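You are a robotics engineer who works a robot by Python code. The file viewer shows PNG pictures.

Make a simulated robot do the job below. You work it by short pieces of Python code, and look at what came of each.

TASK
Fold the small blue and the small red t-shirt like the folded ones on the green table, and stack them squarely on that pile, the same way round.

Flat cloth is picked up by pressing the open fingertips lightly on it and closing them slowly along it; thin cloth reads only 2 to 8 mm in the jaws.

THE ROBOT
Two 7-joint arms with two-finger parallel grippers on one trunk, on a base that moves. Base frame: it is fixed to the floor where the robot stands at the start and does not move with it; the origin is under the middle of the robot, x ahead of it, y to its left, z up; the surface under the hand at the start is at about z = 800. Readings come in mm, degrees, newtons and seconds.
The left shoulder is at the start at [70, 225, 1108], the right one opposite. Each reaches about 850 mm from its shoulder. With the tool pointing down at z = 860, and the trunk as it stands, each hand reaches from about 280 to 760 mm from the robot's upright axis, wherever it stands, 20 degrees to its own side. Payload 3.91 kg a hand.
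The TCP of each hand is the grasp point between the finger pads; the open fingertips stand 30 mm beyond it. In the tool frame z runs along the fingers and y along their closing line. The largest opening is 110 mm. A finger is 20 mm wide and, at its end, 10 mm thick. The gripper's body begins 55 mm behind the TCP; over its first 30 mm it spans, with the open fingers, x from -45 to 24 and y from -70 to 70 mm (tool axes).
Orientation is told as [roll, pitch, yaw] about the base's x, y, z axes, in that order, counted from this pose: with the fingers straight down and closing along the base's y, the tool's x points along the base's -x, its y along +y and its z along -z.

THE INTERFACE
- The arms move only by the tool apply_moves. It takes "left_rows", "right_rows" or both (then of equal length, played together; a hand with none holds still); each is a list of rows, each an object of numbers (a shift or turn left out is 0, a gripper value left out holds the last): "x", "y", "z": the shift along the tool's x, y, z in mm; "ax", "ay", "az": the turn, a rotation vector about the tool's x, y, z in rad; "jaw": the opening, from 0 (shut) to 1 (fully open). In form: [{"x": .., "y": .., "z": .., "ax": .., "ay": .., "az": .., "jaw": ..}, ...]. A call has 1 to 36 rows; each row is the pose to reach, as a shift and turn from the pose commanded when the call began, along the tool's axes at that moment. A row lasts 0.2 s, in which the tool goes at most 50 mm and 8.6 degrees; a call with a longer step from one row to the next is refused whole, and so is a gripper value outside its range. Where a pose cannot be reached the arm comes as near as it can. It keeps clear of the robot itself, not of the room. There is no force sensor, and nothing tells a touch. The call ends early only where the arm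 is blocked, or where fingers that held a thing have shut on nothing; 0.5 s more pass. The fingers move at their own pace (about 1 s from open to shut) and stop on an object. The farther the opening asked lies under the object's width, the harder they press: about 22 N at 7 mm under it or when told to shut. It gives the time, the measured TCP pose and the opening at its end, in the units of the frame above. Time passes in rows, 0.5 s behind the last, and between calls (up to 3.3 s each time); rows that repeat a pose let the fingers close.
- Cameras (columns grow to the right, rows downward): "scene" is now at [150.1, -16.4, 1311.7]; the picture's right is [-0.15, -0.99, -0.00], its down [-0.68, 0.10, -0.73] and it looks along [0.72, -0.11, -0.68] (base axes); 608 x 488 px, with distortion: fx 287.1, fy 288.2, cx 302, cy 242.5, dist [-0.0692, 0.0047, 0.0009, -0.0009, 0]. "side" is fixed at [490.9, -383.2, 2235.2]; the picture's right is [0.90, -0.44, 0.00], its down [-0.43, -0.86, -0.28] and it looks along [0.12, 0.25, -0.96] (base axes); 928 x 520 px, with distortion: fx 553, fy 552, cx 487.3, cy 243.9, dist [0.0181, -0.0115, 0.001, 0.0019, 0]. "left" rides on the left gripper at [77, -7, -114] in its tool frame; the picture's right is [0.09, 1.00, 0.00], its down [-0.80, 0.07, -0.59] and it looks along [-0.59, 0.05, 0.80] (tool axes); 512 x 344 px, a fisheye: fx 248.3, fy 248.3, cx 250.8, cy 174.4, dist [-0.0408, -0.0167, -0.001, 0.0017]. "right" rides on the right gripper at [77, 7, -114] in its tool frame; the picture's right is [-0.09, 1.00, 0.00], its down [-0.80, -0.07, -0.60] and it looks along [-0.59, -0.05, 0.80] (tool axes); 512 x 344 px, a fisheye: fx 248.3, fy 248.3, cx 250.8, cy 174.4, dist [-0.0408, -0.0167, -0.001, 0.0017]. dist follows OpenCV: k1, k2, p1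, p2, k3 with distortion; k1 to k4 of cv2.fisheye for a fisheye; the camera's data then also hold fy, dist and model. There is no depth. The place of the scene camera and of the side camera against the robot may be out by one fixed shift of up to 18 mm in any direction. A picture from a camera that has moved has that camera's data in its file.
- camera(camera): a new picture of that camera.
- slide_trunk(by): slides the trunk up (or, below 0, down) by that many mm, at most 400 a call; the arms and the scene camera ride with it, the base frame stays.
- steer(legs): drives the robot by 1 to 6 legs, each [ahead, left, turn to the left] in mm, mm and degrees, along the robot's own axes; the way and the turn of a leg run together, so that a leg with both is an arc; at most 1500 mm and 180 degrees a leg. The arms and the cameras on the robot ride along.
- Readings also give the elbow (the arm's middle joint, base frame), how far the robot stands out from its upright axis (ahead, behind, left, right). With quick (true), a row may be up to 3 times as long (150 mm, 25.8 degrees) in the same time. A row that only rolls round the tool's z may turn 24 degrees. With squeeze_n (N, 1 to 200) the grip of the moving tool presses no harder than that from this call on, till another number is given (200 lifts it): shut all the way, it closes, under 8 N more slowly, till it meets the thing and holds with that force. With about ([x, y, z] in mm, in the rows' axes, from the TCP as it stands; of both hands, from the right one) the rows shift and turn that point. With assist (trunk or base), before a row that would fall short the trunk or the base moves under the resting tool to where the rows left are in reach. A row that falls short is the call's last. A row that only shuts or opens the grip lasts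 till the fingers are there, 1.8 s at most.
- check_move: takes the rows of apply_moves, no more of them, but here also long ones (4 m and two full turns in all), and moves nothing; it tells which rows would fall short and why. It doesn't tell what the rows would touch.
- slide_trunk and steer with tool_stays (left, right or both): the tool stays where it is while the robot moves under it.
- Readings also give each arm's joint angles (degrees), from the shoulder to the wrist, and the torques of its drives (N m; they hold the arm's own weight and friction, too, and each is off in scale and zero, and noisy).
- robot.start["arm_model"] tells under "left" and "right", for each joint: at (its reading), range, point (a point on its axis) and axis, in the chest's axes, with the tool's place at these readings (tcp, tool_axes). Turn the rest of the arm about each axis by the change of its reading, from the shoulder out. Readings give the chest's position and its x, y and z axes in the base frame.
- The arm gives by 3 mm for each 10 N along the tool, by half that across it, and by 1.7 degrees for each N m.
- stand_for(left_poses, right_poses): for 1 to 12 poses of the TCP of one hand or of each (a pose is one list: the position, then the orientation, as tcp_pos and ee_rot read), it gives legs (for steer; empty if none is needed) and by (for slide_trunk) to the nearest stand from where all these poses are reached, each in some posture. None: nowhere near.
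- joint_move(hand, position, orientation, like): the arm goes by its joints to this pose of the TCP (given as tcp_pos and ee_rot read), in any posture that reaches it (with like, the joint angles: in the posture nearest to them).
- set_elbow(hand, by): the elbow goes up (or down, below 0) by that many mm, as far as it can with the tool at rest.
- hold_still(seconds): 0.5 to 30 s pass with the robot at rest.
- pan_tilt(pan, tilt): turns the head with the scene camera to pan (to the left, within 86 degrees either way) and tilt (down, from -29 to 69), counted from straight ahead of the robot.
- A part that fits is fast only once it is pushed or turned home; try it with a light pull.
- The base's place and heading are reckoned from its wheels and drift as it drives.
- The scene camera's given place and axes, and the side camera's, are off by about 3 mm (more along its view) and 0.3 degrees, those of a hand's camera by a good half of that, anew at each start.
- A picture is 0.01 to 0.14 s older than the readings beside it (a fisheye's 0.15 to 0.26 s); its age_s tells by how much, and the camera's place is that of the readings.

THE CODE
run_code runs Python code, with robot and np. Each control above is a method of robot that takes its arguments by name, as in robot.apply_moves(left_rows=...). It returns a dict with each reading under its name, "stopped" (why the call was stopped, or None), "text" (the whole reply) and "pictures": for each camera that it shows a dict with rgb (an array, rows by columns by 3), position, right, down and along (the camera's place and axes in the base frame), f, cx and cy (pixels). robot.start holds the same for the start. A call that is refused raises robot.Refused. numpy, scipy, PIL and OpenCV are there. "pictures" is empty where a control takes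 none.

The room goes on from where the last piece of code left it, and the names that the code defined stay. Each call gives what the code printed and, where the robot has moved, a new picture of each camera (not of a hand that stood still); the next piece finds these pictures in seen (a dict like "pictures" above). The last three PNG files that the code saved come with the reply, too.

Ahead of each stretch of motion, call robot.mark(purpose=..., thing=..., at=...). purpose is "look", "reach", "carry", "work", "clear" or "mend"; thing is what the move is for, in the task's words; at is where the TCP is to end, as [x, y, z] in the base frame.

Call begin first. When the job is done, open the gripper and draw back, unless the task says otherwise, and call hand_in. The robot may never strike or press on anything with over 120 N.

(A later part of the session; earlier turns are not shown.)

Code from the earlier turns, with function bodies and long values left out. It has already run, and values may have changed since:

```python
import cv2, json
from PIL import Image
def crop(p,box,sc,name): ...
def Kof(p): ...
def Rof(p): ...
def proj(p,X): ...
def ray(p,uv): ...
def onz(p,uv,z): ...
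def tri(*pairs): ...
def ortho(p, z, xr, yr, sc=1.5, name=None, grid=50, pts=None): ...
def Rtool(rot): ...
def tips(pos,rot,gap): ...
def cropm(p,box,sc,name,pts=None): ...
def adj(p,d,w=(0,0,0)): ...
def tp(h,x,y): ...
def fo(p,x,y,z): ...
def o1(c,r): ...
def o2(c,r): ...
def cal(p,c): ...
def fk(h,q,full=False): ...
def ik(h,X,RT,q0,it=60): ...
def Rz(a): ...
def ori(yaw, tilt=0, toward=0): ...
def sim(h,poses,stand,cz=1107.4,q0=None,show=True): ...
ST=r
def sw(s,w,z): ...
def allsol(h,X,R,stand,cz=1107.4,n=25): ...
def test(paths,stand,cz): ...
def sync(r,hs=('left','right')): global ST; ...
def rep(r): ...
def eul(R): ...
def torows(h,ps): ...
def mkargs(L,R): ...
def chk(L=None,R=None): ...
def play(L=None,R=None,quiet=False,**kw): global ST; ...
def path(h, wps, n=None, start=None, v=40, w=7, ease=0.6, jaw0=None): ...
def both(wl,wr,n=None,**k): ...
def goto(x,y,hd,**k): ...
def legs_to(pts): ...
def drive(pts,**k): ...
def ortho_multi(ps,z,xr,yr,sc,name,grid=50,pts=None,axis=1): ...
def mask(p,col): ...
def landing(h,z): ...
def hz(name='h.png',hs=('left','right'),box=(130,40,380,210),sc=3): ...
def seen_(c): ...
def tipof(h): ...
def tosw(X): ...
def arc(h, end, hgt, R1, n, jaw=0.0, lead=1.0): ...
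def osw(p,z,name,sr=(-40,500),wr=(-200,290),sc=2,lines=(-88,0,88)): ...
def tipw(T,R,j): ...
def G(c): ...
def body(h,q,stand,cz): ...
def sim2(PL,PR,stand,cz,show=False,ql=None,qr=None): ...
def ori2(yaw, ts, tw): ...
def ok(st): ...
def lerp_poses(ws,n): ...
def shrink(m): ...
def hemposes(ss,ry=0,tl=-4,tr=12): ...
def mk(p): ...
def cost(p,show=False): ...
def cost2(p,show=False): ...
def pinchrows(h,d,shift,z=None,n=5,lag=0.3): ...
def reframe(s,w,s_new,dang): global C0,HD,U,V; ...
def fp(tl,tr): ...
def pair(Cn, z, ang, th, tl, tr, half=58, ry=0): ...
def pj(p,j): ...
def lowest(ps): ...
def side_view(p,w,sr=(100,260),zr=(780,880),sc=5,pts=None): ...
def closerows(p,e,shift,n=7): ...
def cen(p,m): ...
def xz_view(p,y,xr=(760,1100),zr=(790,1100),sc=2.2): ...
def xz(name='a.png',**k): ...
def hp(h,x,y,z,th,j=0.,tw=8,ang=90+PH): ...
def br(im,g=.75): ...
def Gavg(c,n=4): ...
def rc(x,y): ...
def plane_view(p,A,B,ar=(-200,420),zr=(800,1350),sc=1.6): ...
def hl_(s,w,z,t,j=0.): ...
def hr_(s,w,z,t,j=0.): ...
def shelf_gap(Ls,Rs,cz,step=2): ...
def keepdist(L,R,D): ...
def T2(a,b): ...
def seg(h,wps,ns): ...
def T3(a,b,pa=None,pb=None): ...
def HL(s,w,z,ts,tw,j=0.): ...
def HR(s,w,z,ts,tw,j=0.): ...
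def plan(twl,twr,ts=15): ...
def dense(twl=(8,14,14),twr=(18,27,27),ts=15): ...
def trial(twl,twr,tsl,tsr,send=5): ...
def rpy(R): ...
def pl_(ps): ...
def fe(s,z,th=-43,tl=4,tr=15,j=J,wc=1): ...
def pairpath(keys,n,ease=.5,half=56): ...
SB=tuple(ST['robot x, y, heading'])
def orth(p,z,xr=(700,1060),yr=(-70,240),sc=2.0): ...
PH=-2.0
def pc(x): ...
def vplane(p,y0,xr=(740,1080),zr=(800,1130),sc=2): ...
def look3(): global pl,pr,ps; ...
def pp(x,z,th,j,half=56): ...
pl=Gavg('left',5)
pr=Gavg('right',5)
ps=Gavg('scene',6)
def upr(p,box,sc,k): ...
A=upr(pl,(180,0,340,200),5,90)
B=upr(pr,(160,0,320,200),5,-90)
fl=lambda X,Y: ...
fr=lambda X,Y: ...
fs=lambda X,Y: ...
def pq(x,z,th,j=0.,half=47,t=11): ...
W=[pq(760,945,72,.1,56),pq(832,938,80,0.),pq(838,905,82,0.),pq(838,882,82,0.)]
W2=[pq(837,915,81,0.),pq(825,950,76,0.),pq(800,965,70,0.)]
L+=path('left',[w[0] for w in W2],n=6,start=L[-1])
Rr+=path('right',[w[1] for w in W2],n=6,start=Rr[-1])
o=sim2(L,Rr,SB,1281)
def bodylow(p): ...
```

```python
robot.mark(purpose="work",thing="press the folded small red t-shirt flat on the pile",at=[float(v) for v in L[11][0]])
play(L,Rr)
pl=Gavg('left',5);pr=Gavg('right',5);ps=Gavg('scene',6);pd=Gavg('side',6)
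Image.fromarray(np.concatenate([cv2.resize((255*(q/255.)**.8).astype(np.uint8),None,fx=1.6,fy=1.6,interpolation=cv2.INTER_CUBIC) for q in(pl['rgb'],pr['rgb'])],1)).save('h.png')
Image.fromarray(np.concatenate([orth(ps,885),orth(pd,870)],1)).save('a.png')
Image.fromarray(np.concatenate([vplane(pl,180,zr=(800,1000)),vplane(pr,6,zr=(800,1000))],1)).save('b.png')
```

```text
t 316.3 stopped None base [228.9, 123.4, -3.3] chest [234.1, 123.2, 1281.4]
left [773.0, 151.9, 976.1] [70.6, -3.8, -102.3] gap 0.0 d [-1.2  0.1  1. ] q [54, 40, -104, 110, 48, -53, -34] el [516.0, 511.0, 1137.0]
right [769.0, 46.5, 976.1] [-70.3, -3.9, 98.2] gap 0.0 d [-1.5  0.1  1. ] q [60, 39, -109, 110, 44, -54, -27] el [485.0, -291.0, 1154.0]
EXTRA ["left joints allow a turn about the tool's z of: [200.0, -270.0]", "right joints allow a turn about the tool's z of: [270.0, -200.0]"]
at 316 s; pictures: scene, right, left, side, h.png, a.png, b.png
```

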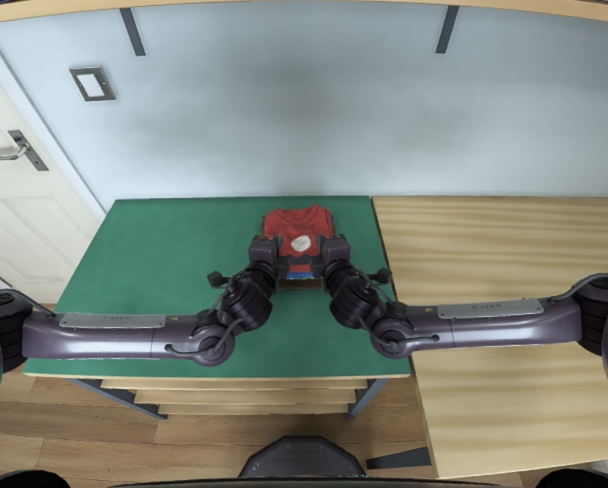

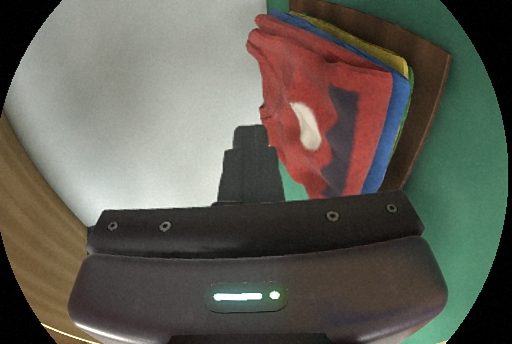

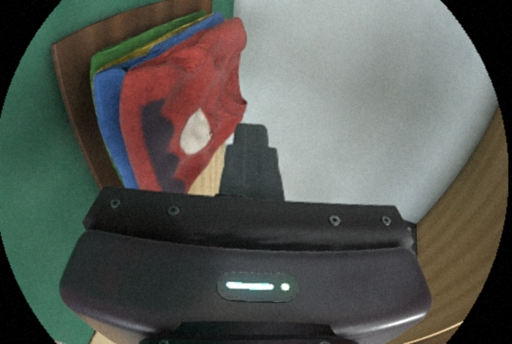

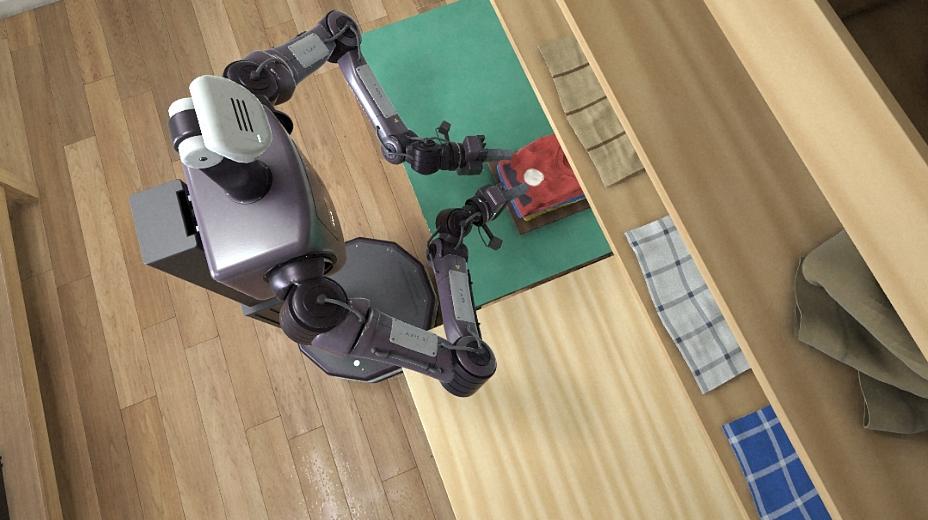

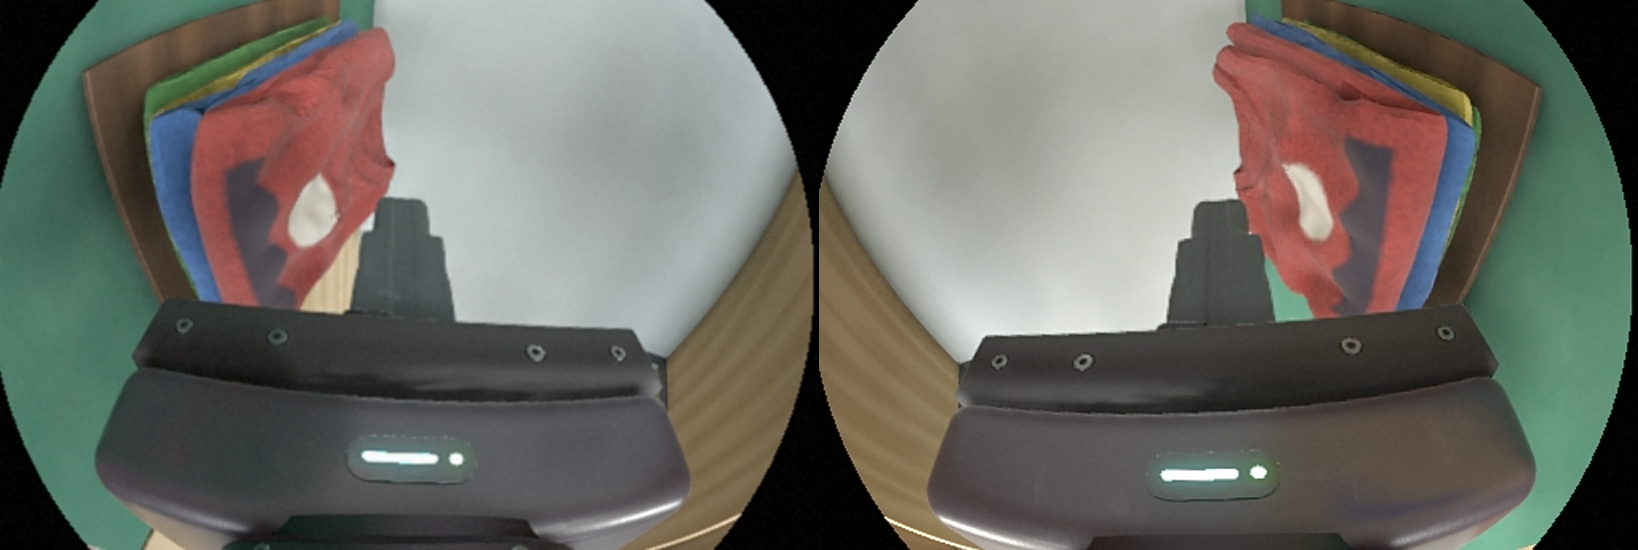

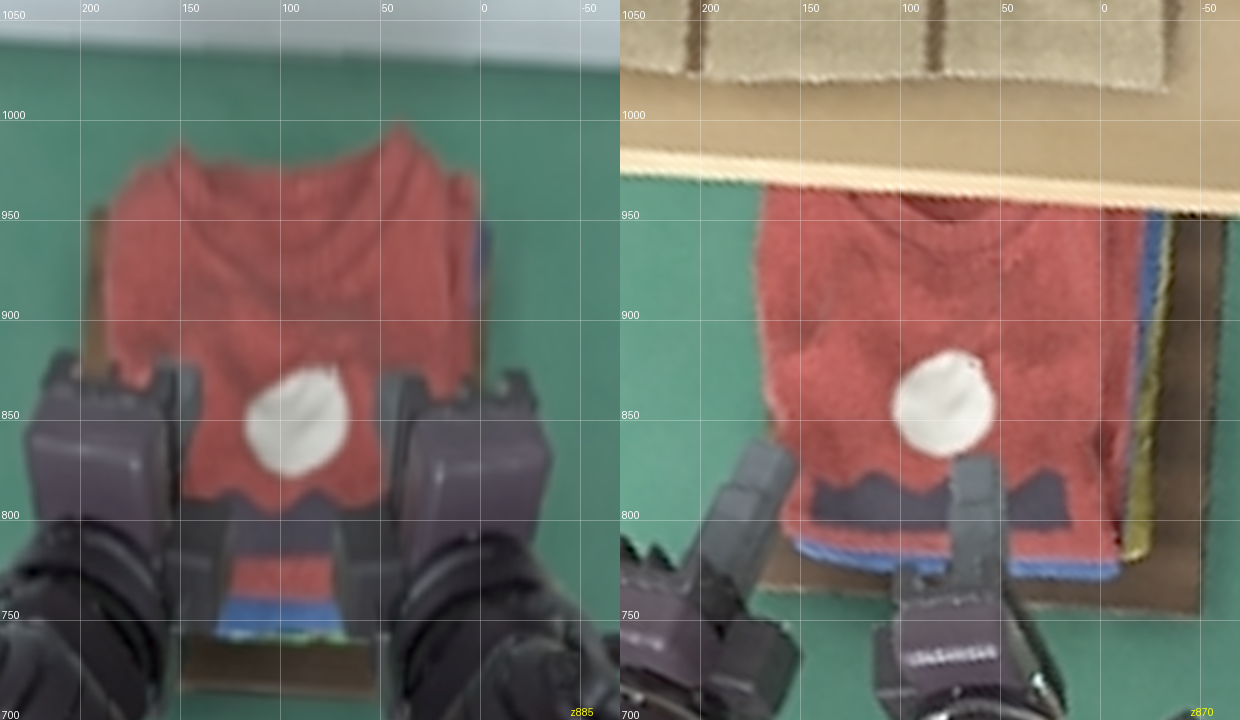

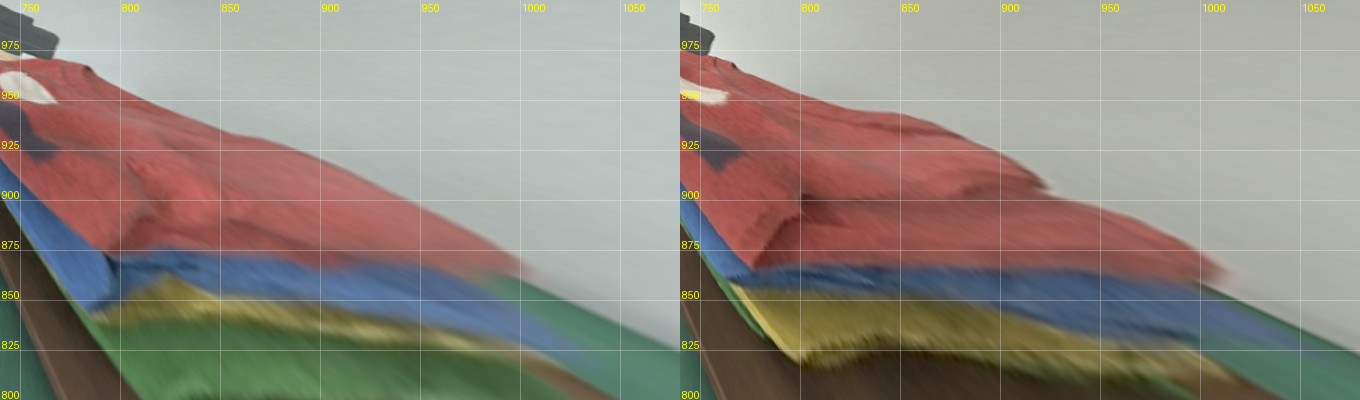

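```python
upr(pl,(80,0,270,200),5,90).save('h.png');upr(pr,(230,0,420,200),5,-90).save('b.png');cropm(ps,(250,195,350,295),9,'a.png')
```

```text
at 316 s; pictures: h.png, b.png, a.png
```

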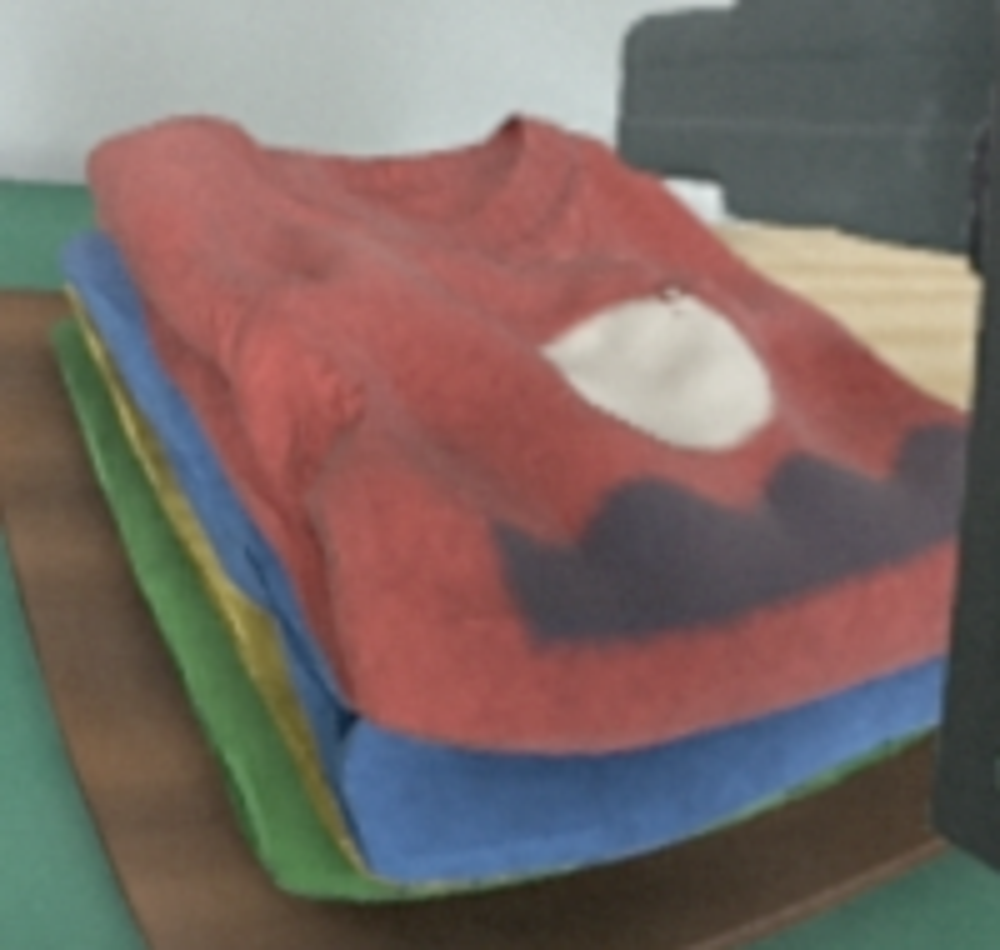

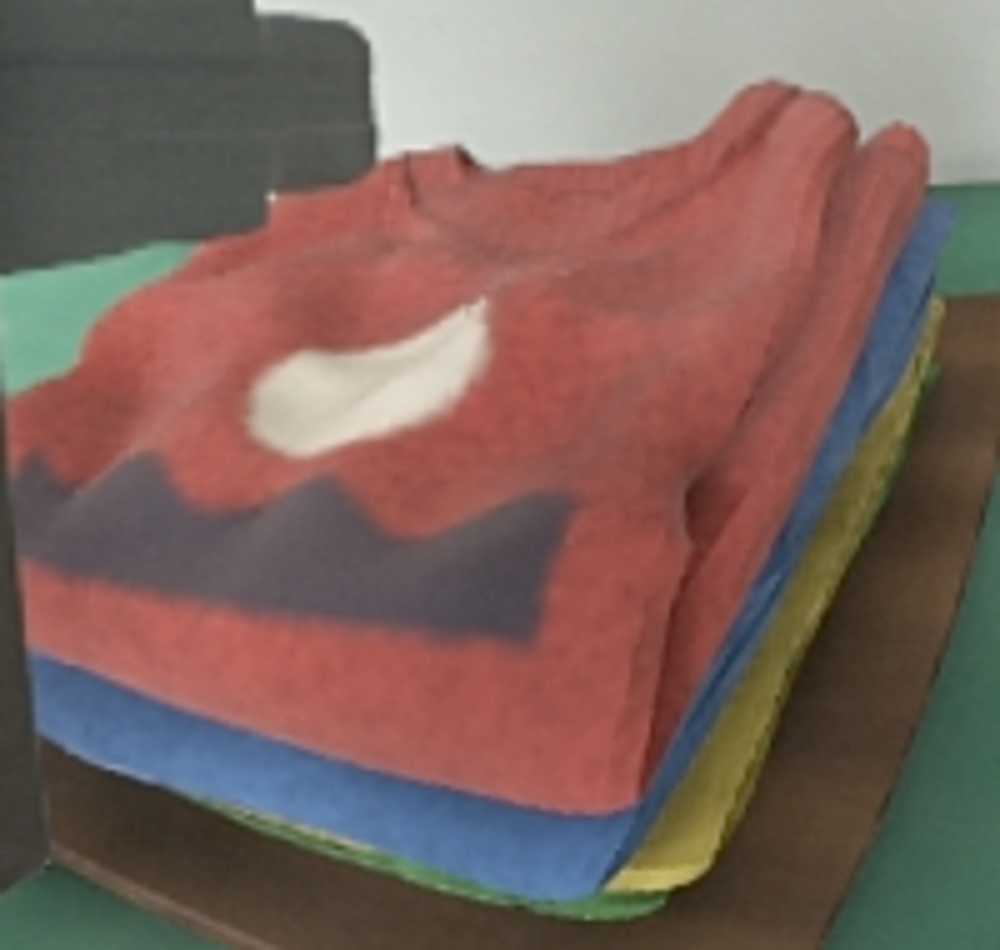

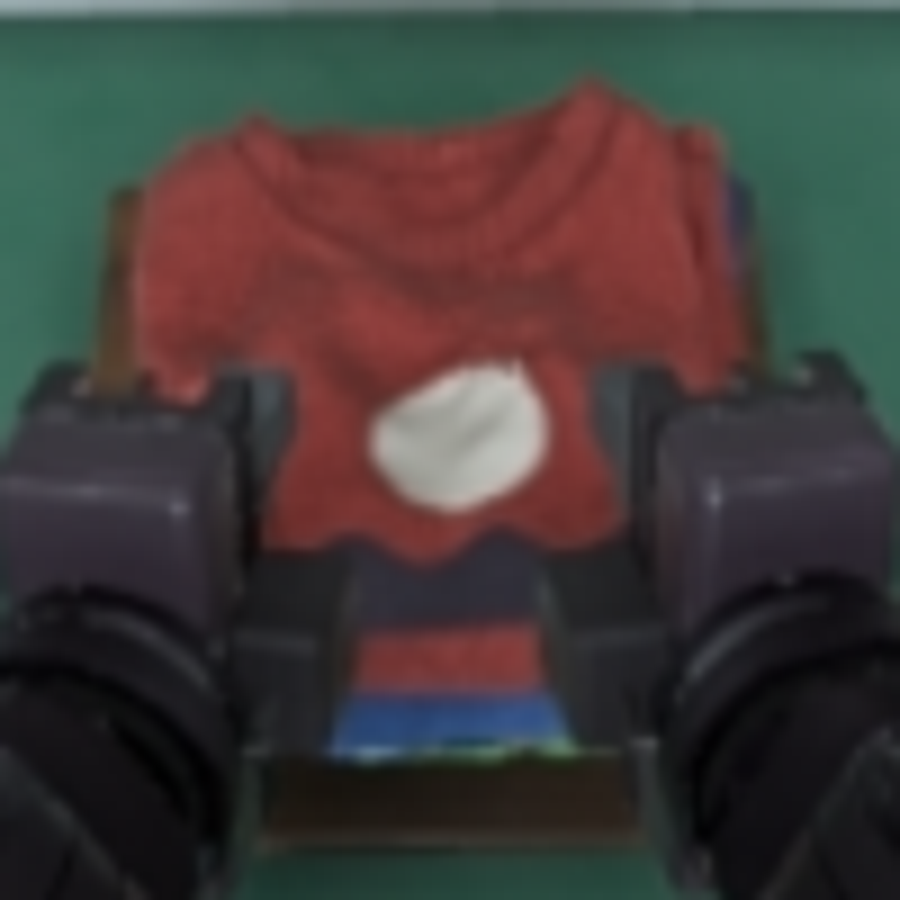

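```python
fl=lambda X,Y:(pl,(270-Y/5,X/5));fr=lambda X,Y:(pr,(230+Y/5,200-X/5));fs=lambda X,Y:(ps,(250+X/9,195+Y/9))
for n,a in[('band L peak',(fl(645,478),fr(148,452))),('band mid peak',(fl(805,452),fr(320,476))),('moon bottom',(fl(720,450),fr(300,458))),('moon spike',(fl(675,288),fr(485,297))),
 ('R collar tip',(fl(518,116),fs(592,72))),('L collar tip',(fr(458,146),fs(255,112))),('L shoulder top',(fl(190,116),fs(195,175))),('R shoulder top',(fr(815,92),fs(645,135))),('L bulge',(fl(285,290),fs(200,340)))]:
    print(n,tri(*a))
```

```text
band L peak (array([809.9, 123. , 895.7]), [0.5, 0.5])
band mid peak (array([811.1,  82.3, 894.1]), [0.6, 0.6])
moon bottom (array([820.7,  94.8, 890.4]), [0.5, 0.5])
moon spike (array([865.5,  74.9, 901.2]), [0.8, 0.8])
R collar tip (array([990. ,  40.2, 894.3]), [1.5, 1.5])
L collar tip (array([984. , 147.5, 888.9]), [1.7, 1.7])
L shoulder top (array([937.2, 166.4, 906.8]), [0.6, 0.6])
R shoulder top (array([951. ,  24.2, 904.1]), [3.2, 3.2])
L bulge (array([875.9, 163.9, 898.4]), [1.2, 1.2])
at 316 s; pictures: none, as the robot has not moved
```

```python
W=[pq(880,962,55,0.,56,9),pq(933,935,45,0.,61,8),pq(935,905,45,0.,61,8),pq(935,880,45,0.,61,8)]
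L,Rr=both([w[0] for w in W],[w[1] for w in W],n=11,ease=.6)
L+=[L[-1]]*2;Rr+=[Rr[-1]]*2
W2=[pq(935,915,45,0.,61,8),pq(915,965,45,0.1,64,8),pq(800,1000,42,.7,95,8),pq(660,1010,35,1.,150,8)]
L+=path('left',[w[0] for w in W2],n=13,start=L[-1]);Rr+=path('right',[w[1] for w in W2],n=13,start=Rr[-1])
r=chk(L,Rr);QL=ST['left_joint angles'];QR=ST['right_joint angles'];o=sim2(L,Rr,SB,1281);print(o)
print([tuple(int(v) for v in bodylow(p)) for p in L]);print(np.round(lowest(L)));print(shelf_gap(L,Rr,1281))
```

```text
every row is in reach
[(0, 0, 47), (0, 0, 49), (0, 0, 51), (0, 0, 54), (0, 0, 56), (0, 0, 59), (0, 0, 62), (0, 0, 62), (0, 0, 62), (0, 0, 62), (0, 0, 62), (0, 0, 62), (0, 0, 62), (0, 0, 62), (0, 0, 62), (0, 0, 63), (0, 0, 68), (0, 0, 79), (0, 0, 99), (0, 0, 122), (0, 0, 144), (0, 0, 167), (0, 0, 190), (0, 0, 210), (0, 0, 227), (0, 0, 240)]
[(930, 713), (934, 725), (939, 741), (945, 759), (951, 780), (951, 806), (946, 827), (932, 831), (912, 832), (897, 832), (888, 832), (888, 832), (888, 832), (902, 832), (922, 832), (949, 826), (974, 811), (989, 786), (1002, 750), (1011, 711), (1018, 677), (1024, 646), (1029, 618), (1033, 594), (1035, 576), (1036, 563)]
[955. 956. 955. 954. 953. 946. 933. 917. 896. 882. 872. 872. 872. 886.
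 906. 932. 954. 961. 966. 967. 968. 970. 972. 972. 972. 972.]
[319, 305, 259, 227, 256, 280, 280, 247, 199, 180, 176, 196, 222, 231]
at 316 s; pictures: scene, side
```

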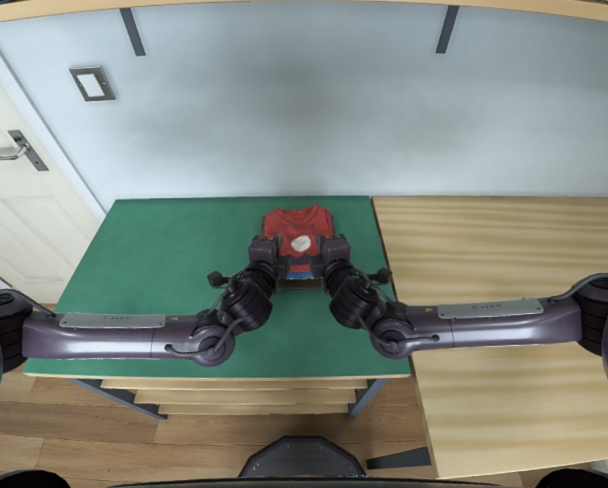

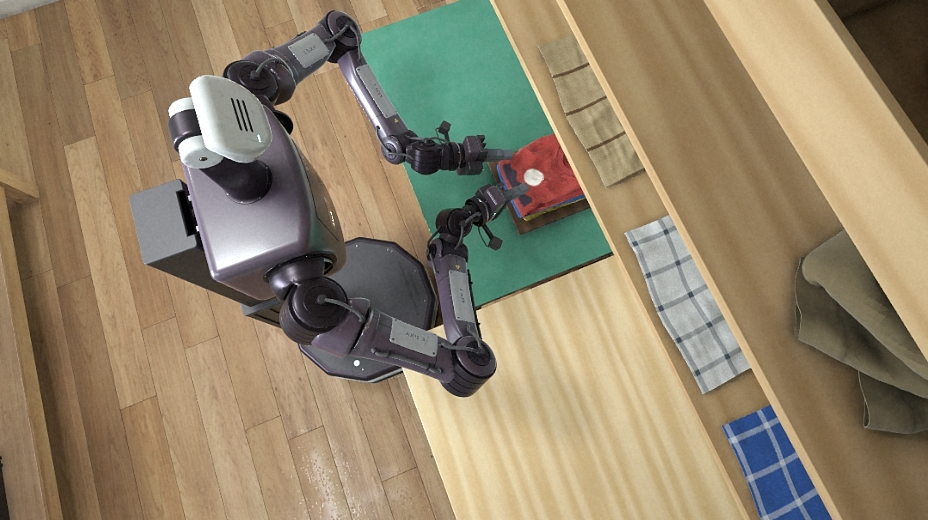

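```python
robot.mark(purpose="work",thing="press the folded small red t-shirt flat on the pile",at=[float(v) for v in L[10][0]])
play(L[:11],Rr[:11])
robot.mark(purpose="clear",thing="pile of folded t-shirts",at=[float(v) for v in L[-1][0]])
play(L[13:],Rr[13:])
pl=Gavg('left',5);pr=Gavg('right',5);ps=Gavg('scene',6);pd=Gavg('side',6)
Image.fromarray(np.concatenate([cv2.resize((255*(q/255.)**.8).astype(np.uint8),None,fx=1.6,fy=1.6,interpolation=cv2.INTER_CUBIC) for q in(pl['rgb'],pr['rgb'])],1)).save('h.png')
Image.fromarray(np.concatenate([orth(ps,885),orth(pd,870)],1)).save('a.png')
cropm(ps,(250,195,350,295),9,'b.png')
```

```text
t 319.5 stopped None base [229.0, 123.4, -3.3] chest [235.3, 123.2, 1280.6]
left [914.8, 159.9, 902.1] [45.5, -5.7, -97.6] gap 0.0 d [-1.5  0.6  1.1] q [49, 25, -65, 74, -23, -44, -4] el [536.0, 443.0, 1106.0]
right [910.4, 29.3, 901.8] [-45.4, -5.9, 93.8] gap 0.0 d [-1.3  0.3  0.8] q [55, 24, -72, 72, -24, -40, 1] el [513.0, -222.0, 1123.0]
EXTRA ["left joints allow a turn about the tool's z of: [240.0, -160.0]", "right joints allow a turn about the tool's z of: [170.0, -240.0]"]
t 322.7 stopped None base [228.9, 123.4, -3.3] chest [232.4, 123.3, 1281.8]
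left [646.0, 257.9, 1034.7] [35.4, -6.5, -96.4] gap 109.6 d [-2.4  0.2  0.4] q [62, 60, -65, 141, -82, -41, 70] el [476.0, 586.0, 1211.0]
right [635.4, -50.4, 1035.5] [-35.5, -6.6, 92.4] gap 109.9 d [-2.2  0.1  1.2] q [69, 61, -73, 140, -77, -39, 66] el [425.0, -366.0, 1228.0]
EXTRA ["left joints allow a turn about the tool's z of: [240.0, -100.0]", "right joints allow a turn about the tool's z of: [110.0, -240.0]"]
at 323 s; pictures: scene, right, left, side, h.png, a.png, b.png
```

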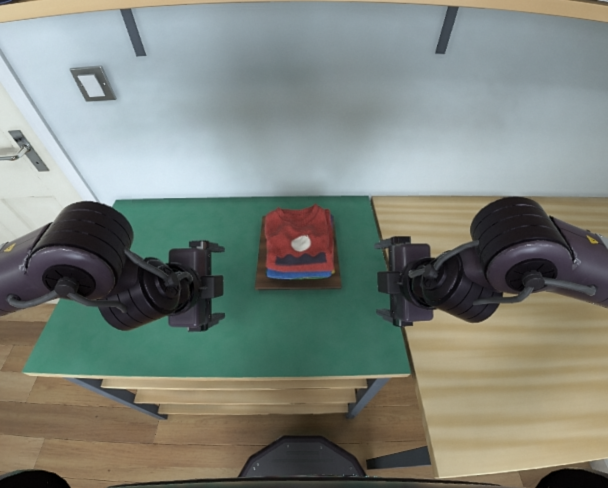

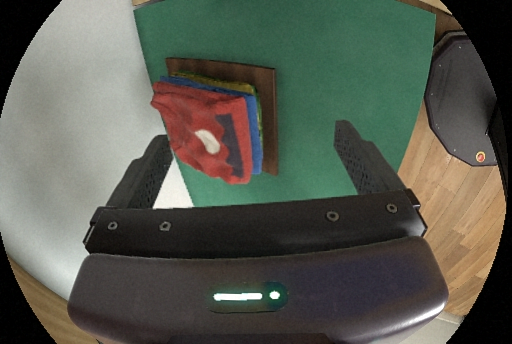

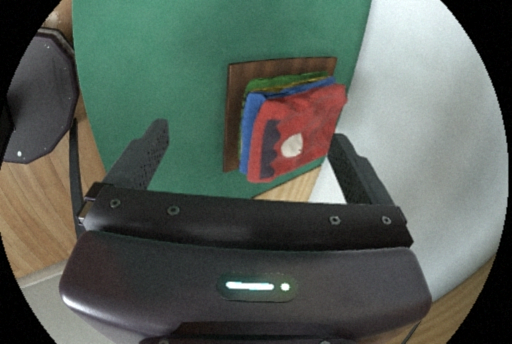

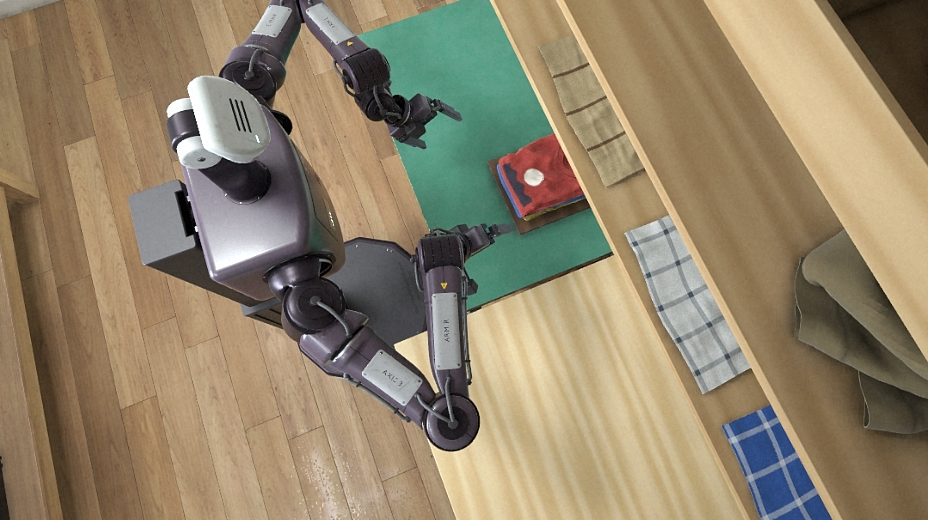

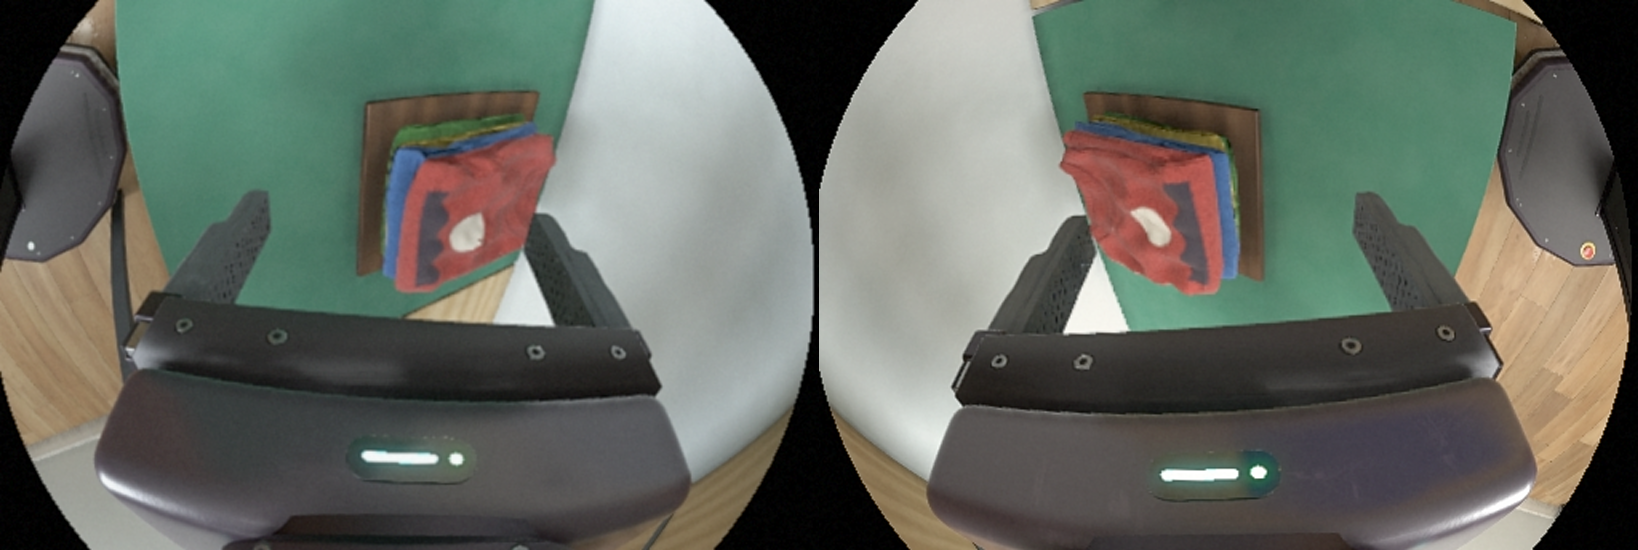

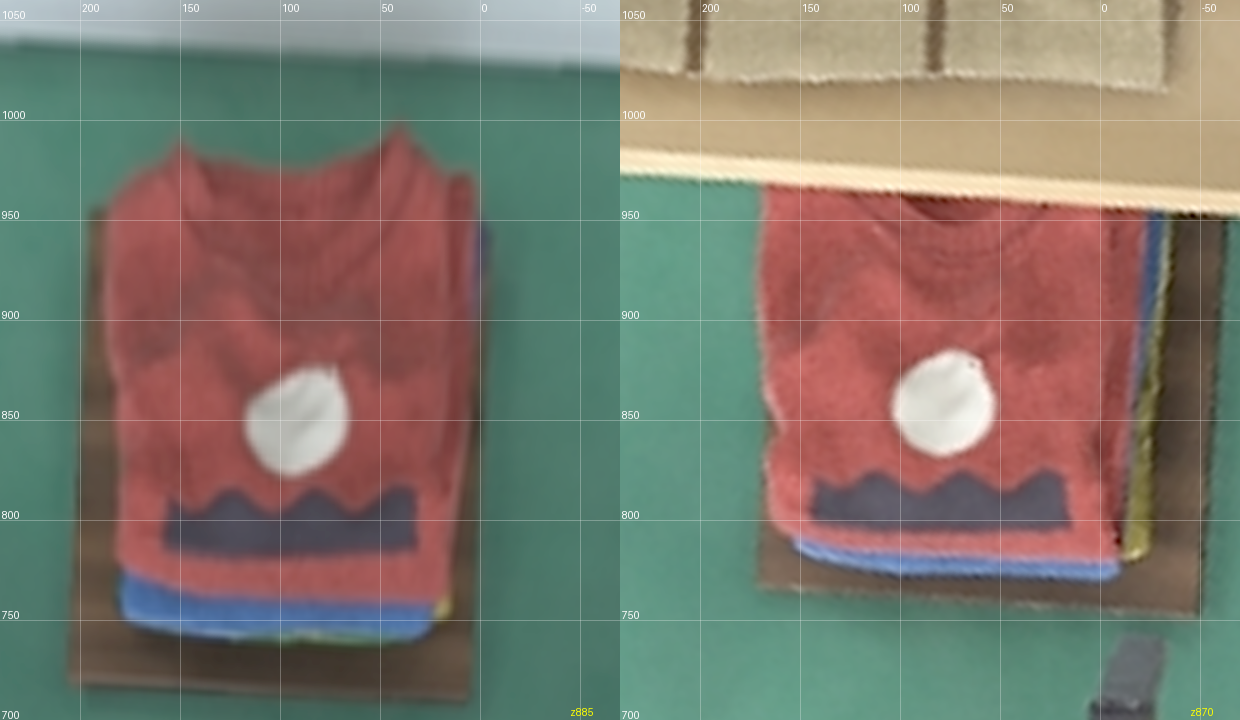

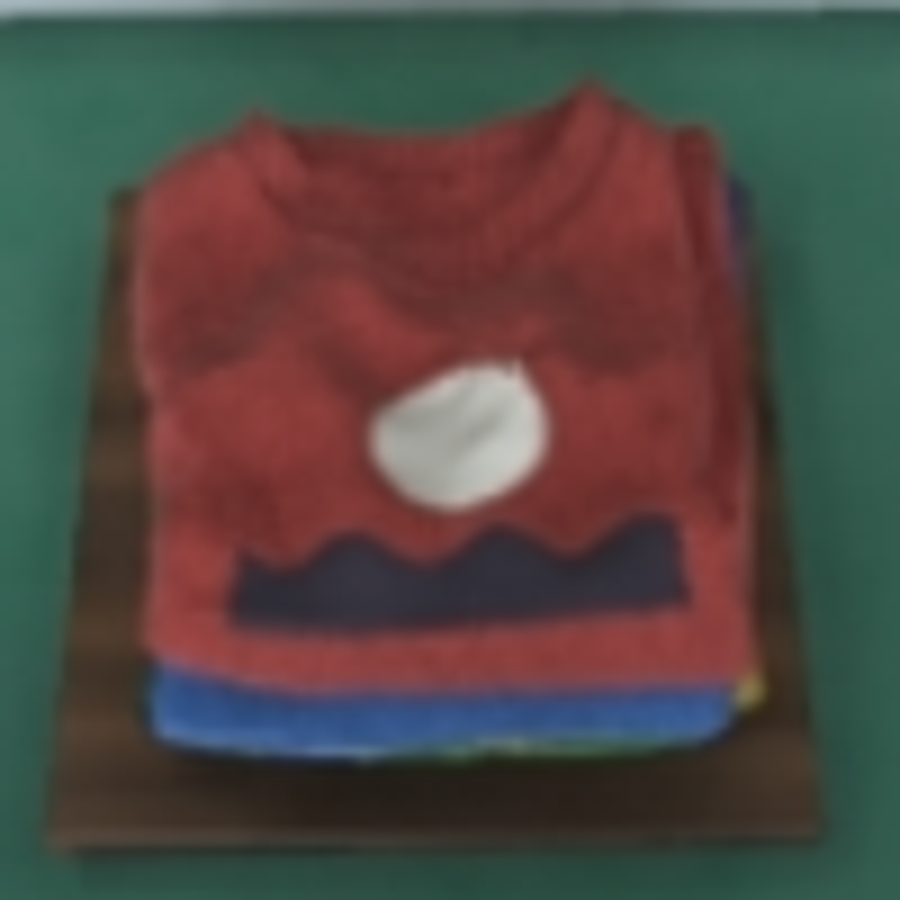

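```python
s0=robot.start['pictures']['side']['rgb'];s1=G('side')['rgb']
Image.fromarray(np.concatenate([s0,s1],0)).save('a.png')
Image.fromarray(np.concatenate([cv2.resize(s[120:250,470:610],None,fx=5,fy=5,interpolation=cv2.INTER_CUBIC) for s in(s0,s1)],1)).save('b.png')
```

```text
at 323 s; pictures: a.png, b.png
```

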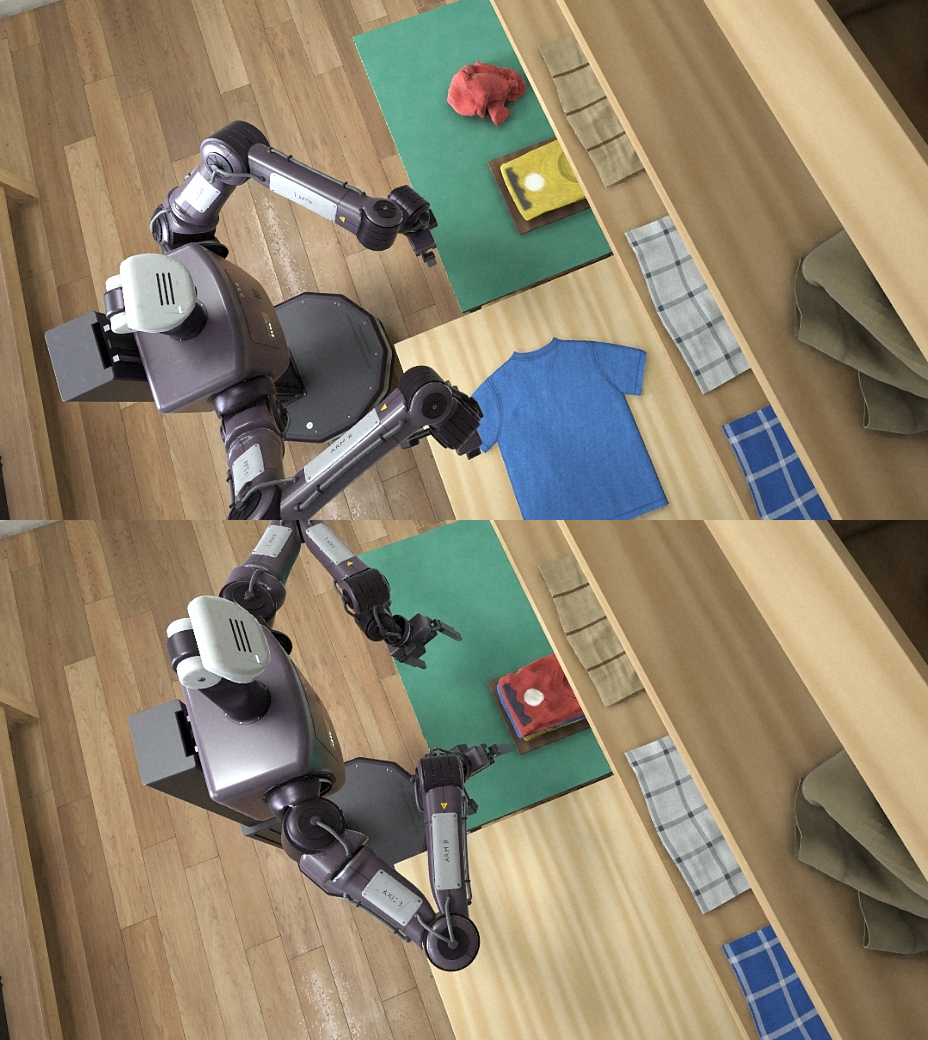

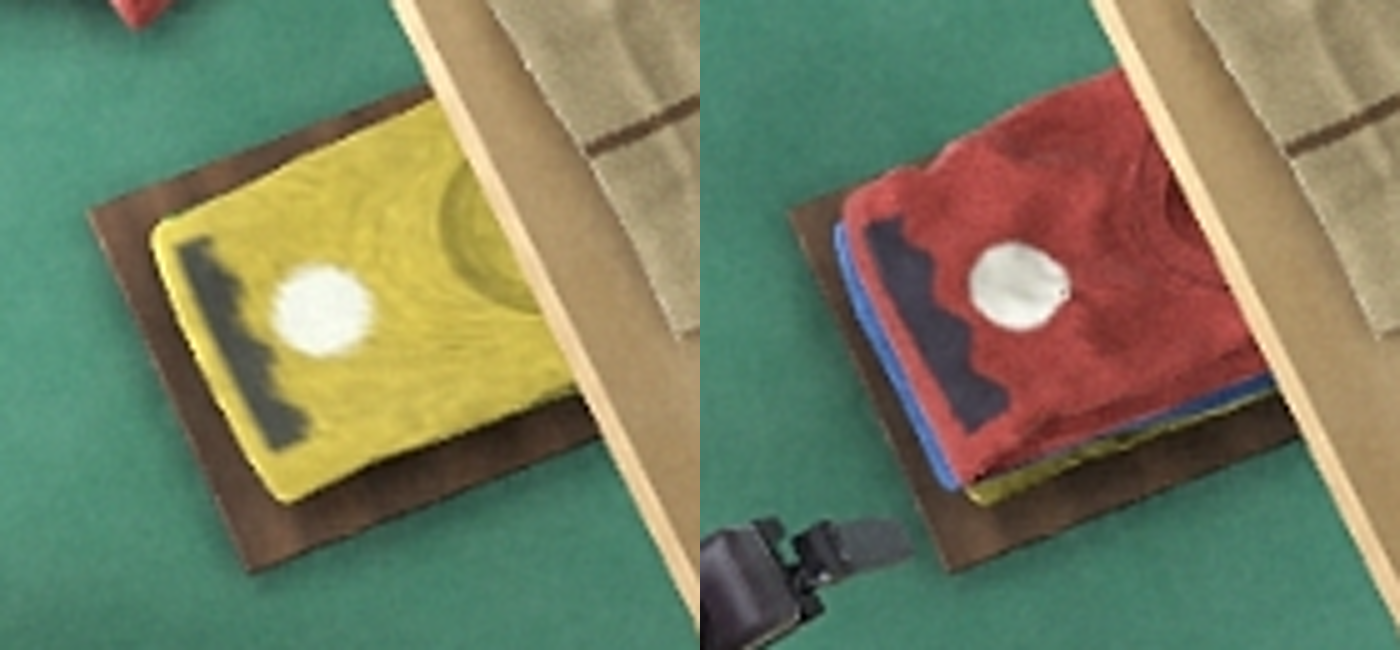

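Request:
hand_in()

```text
Handed in.
```

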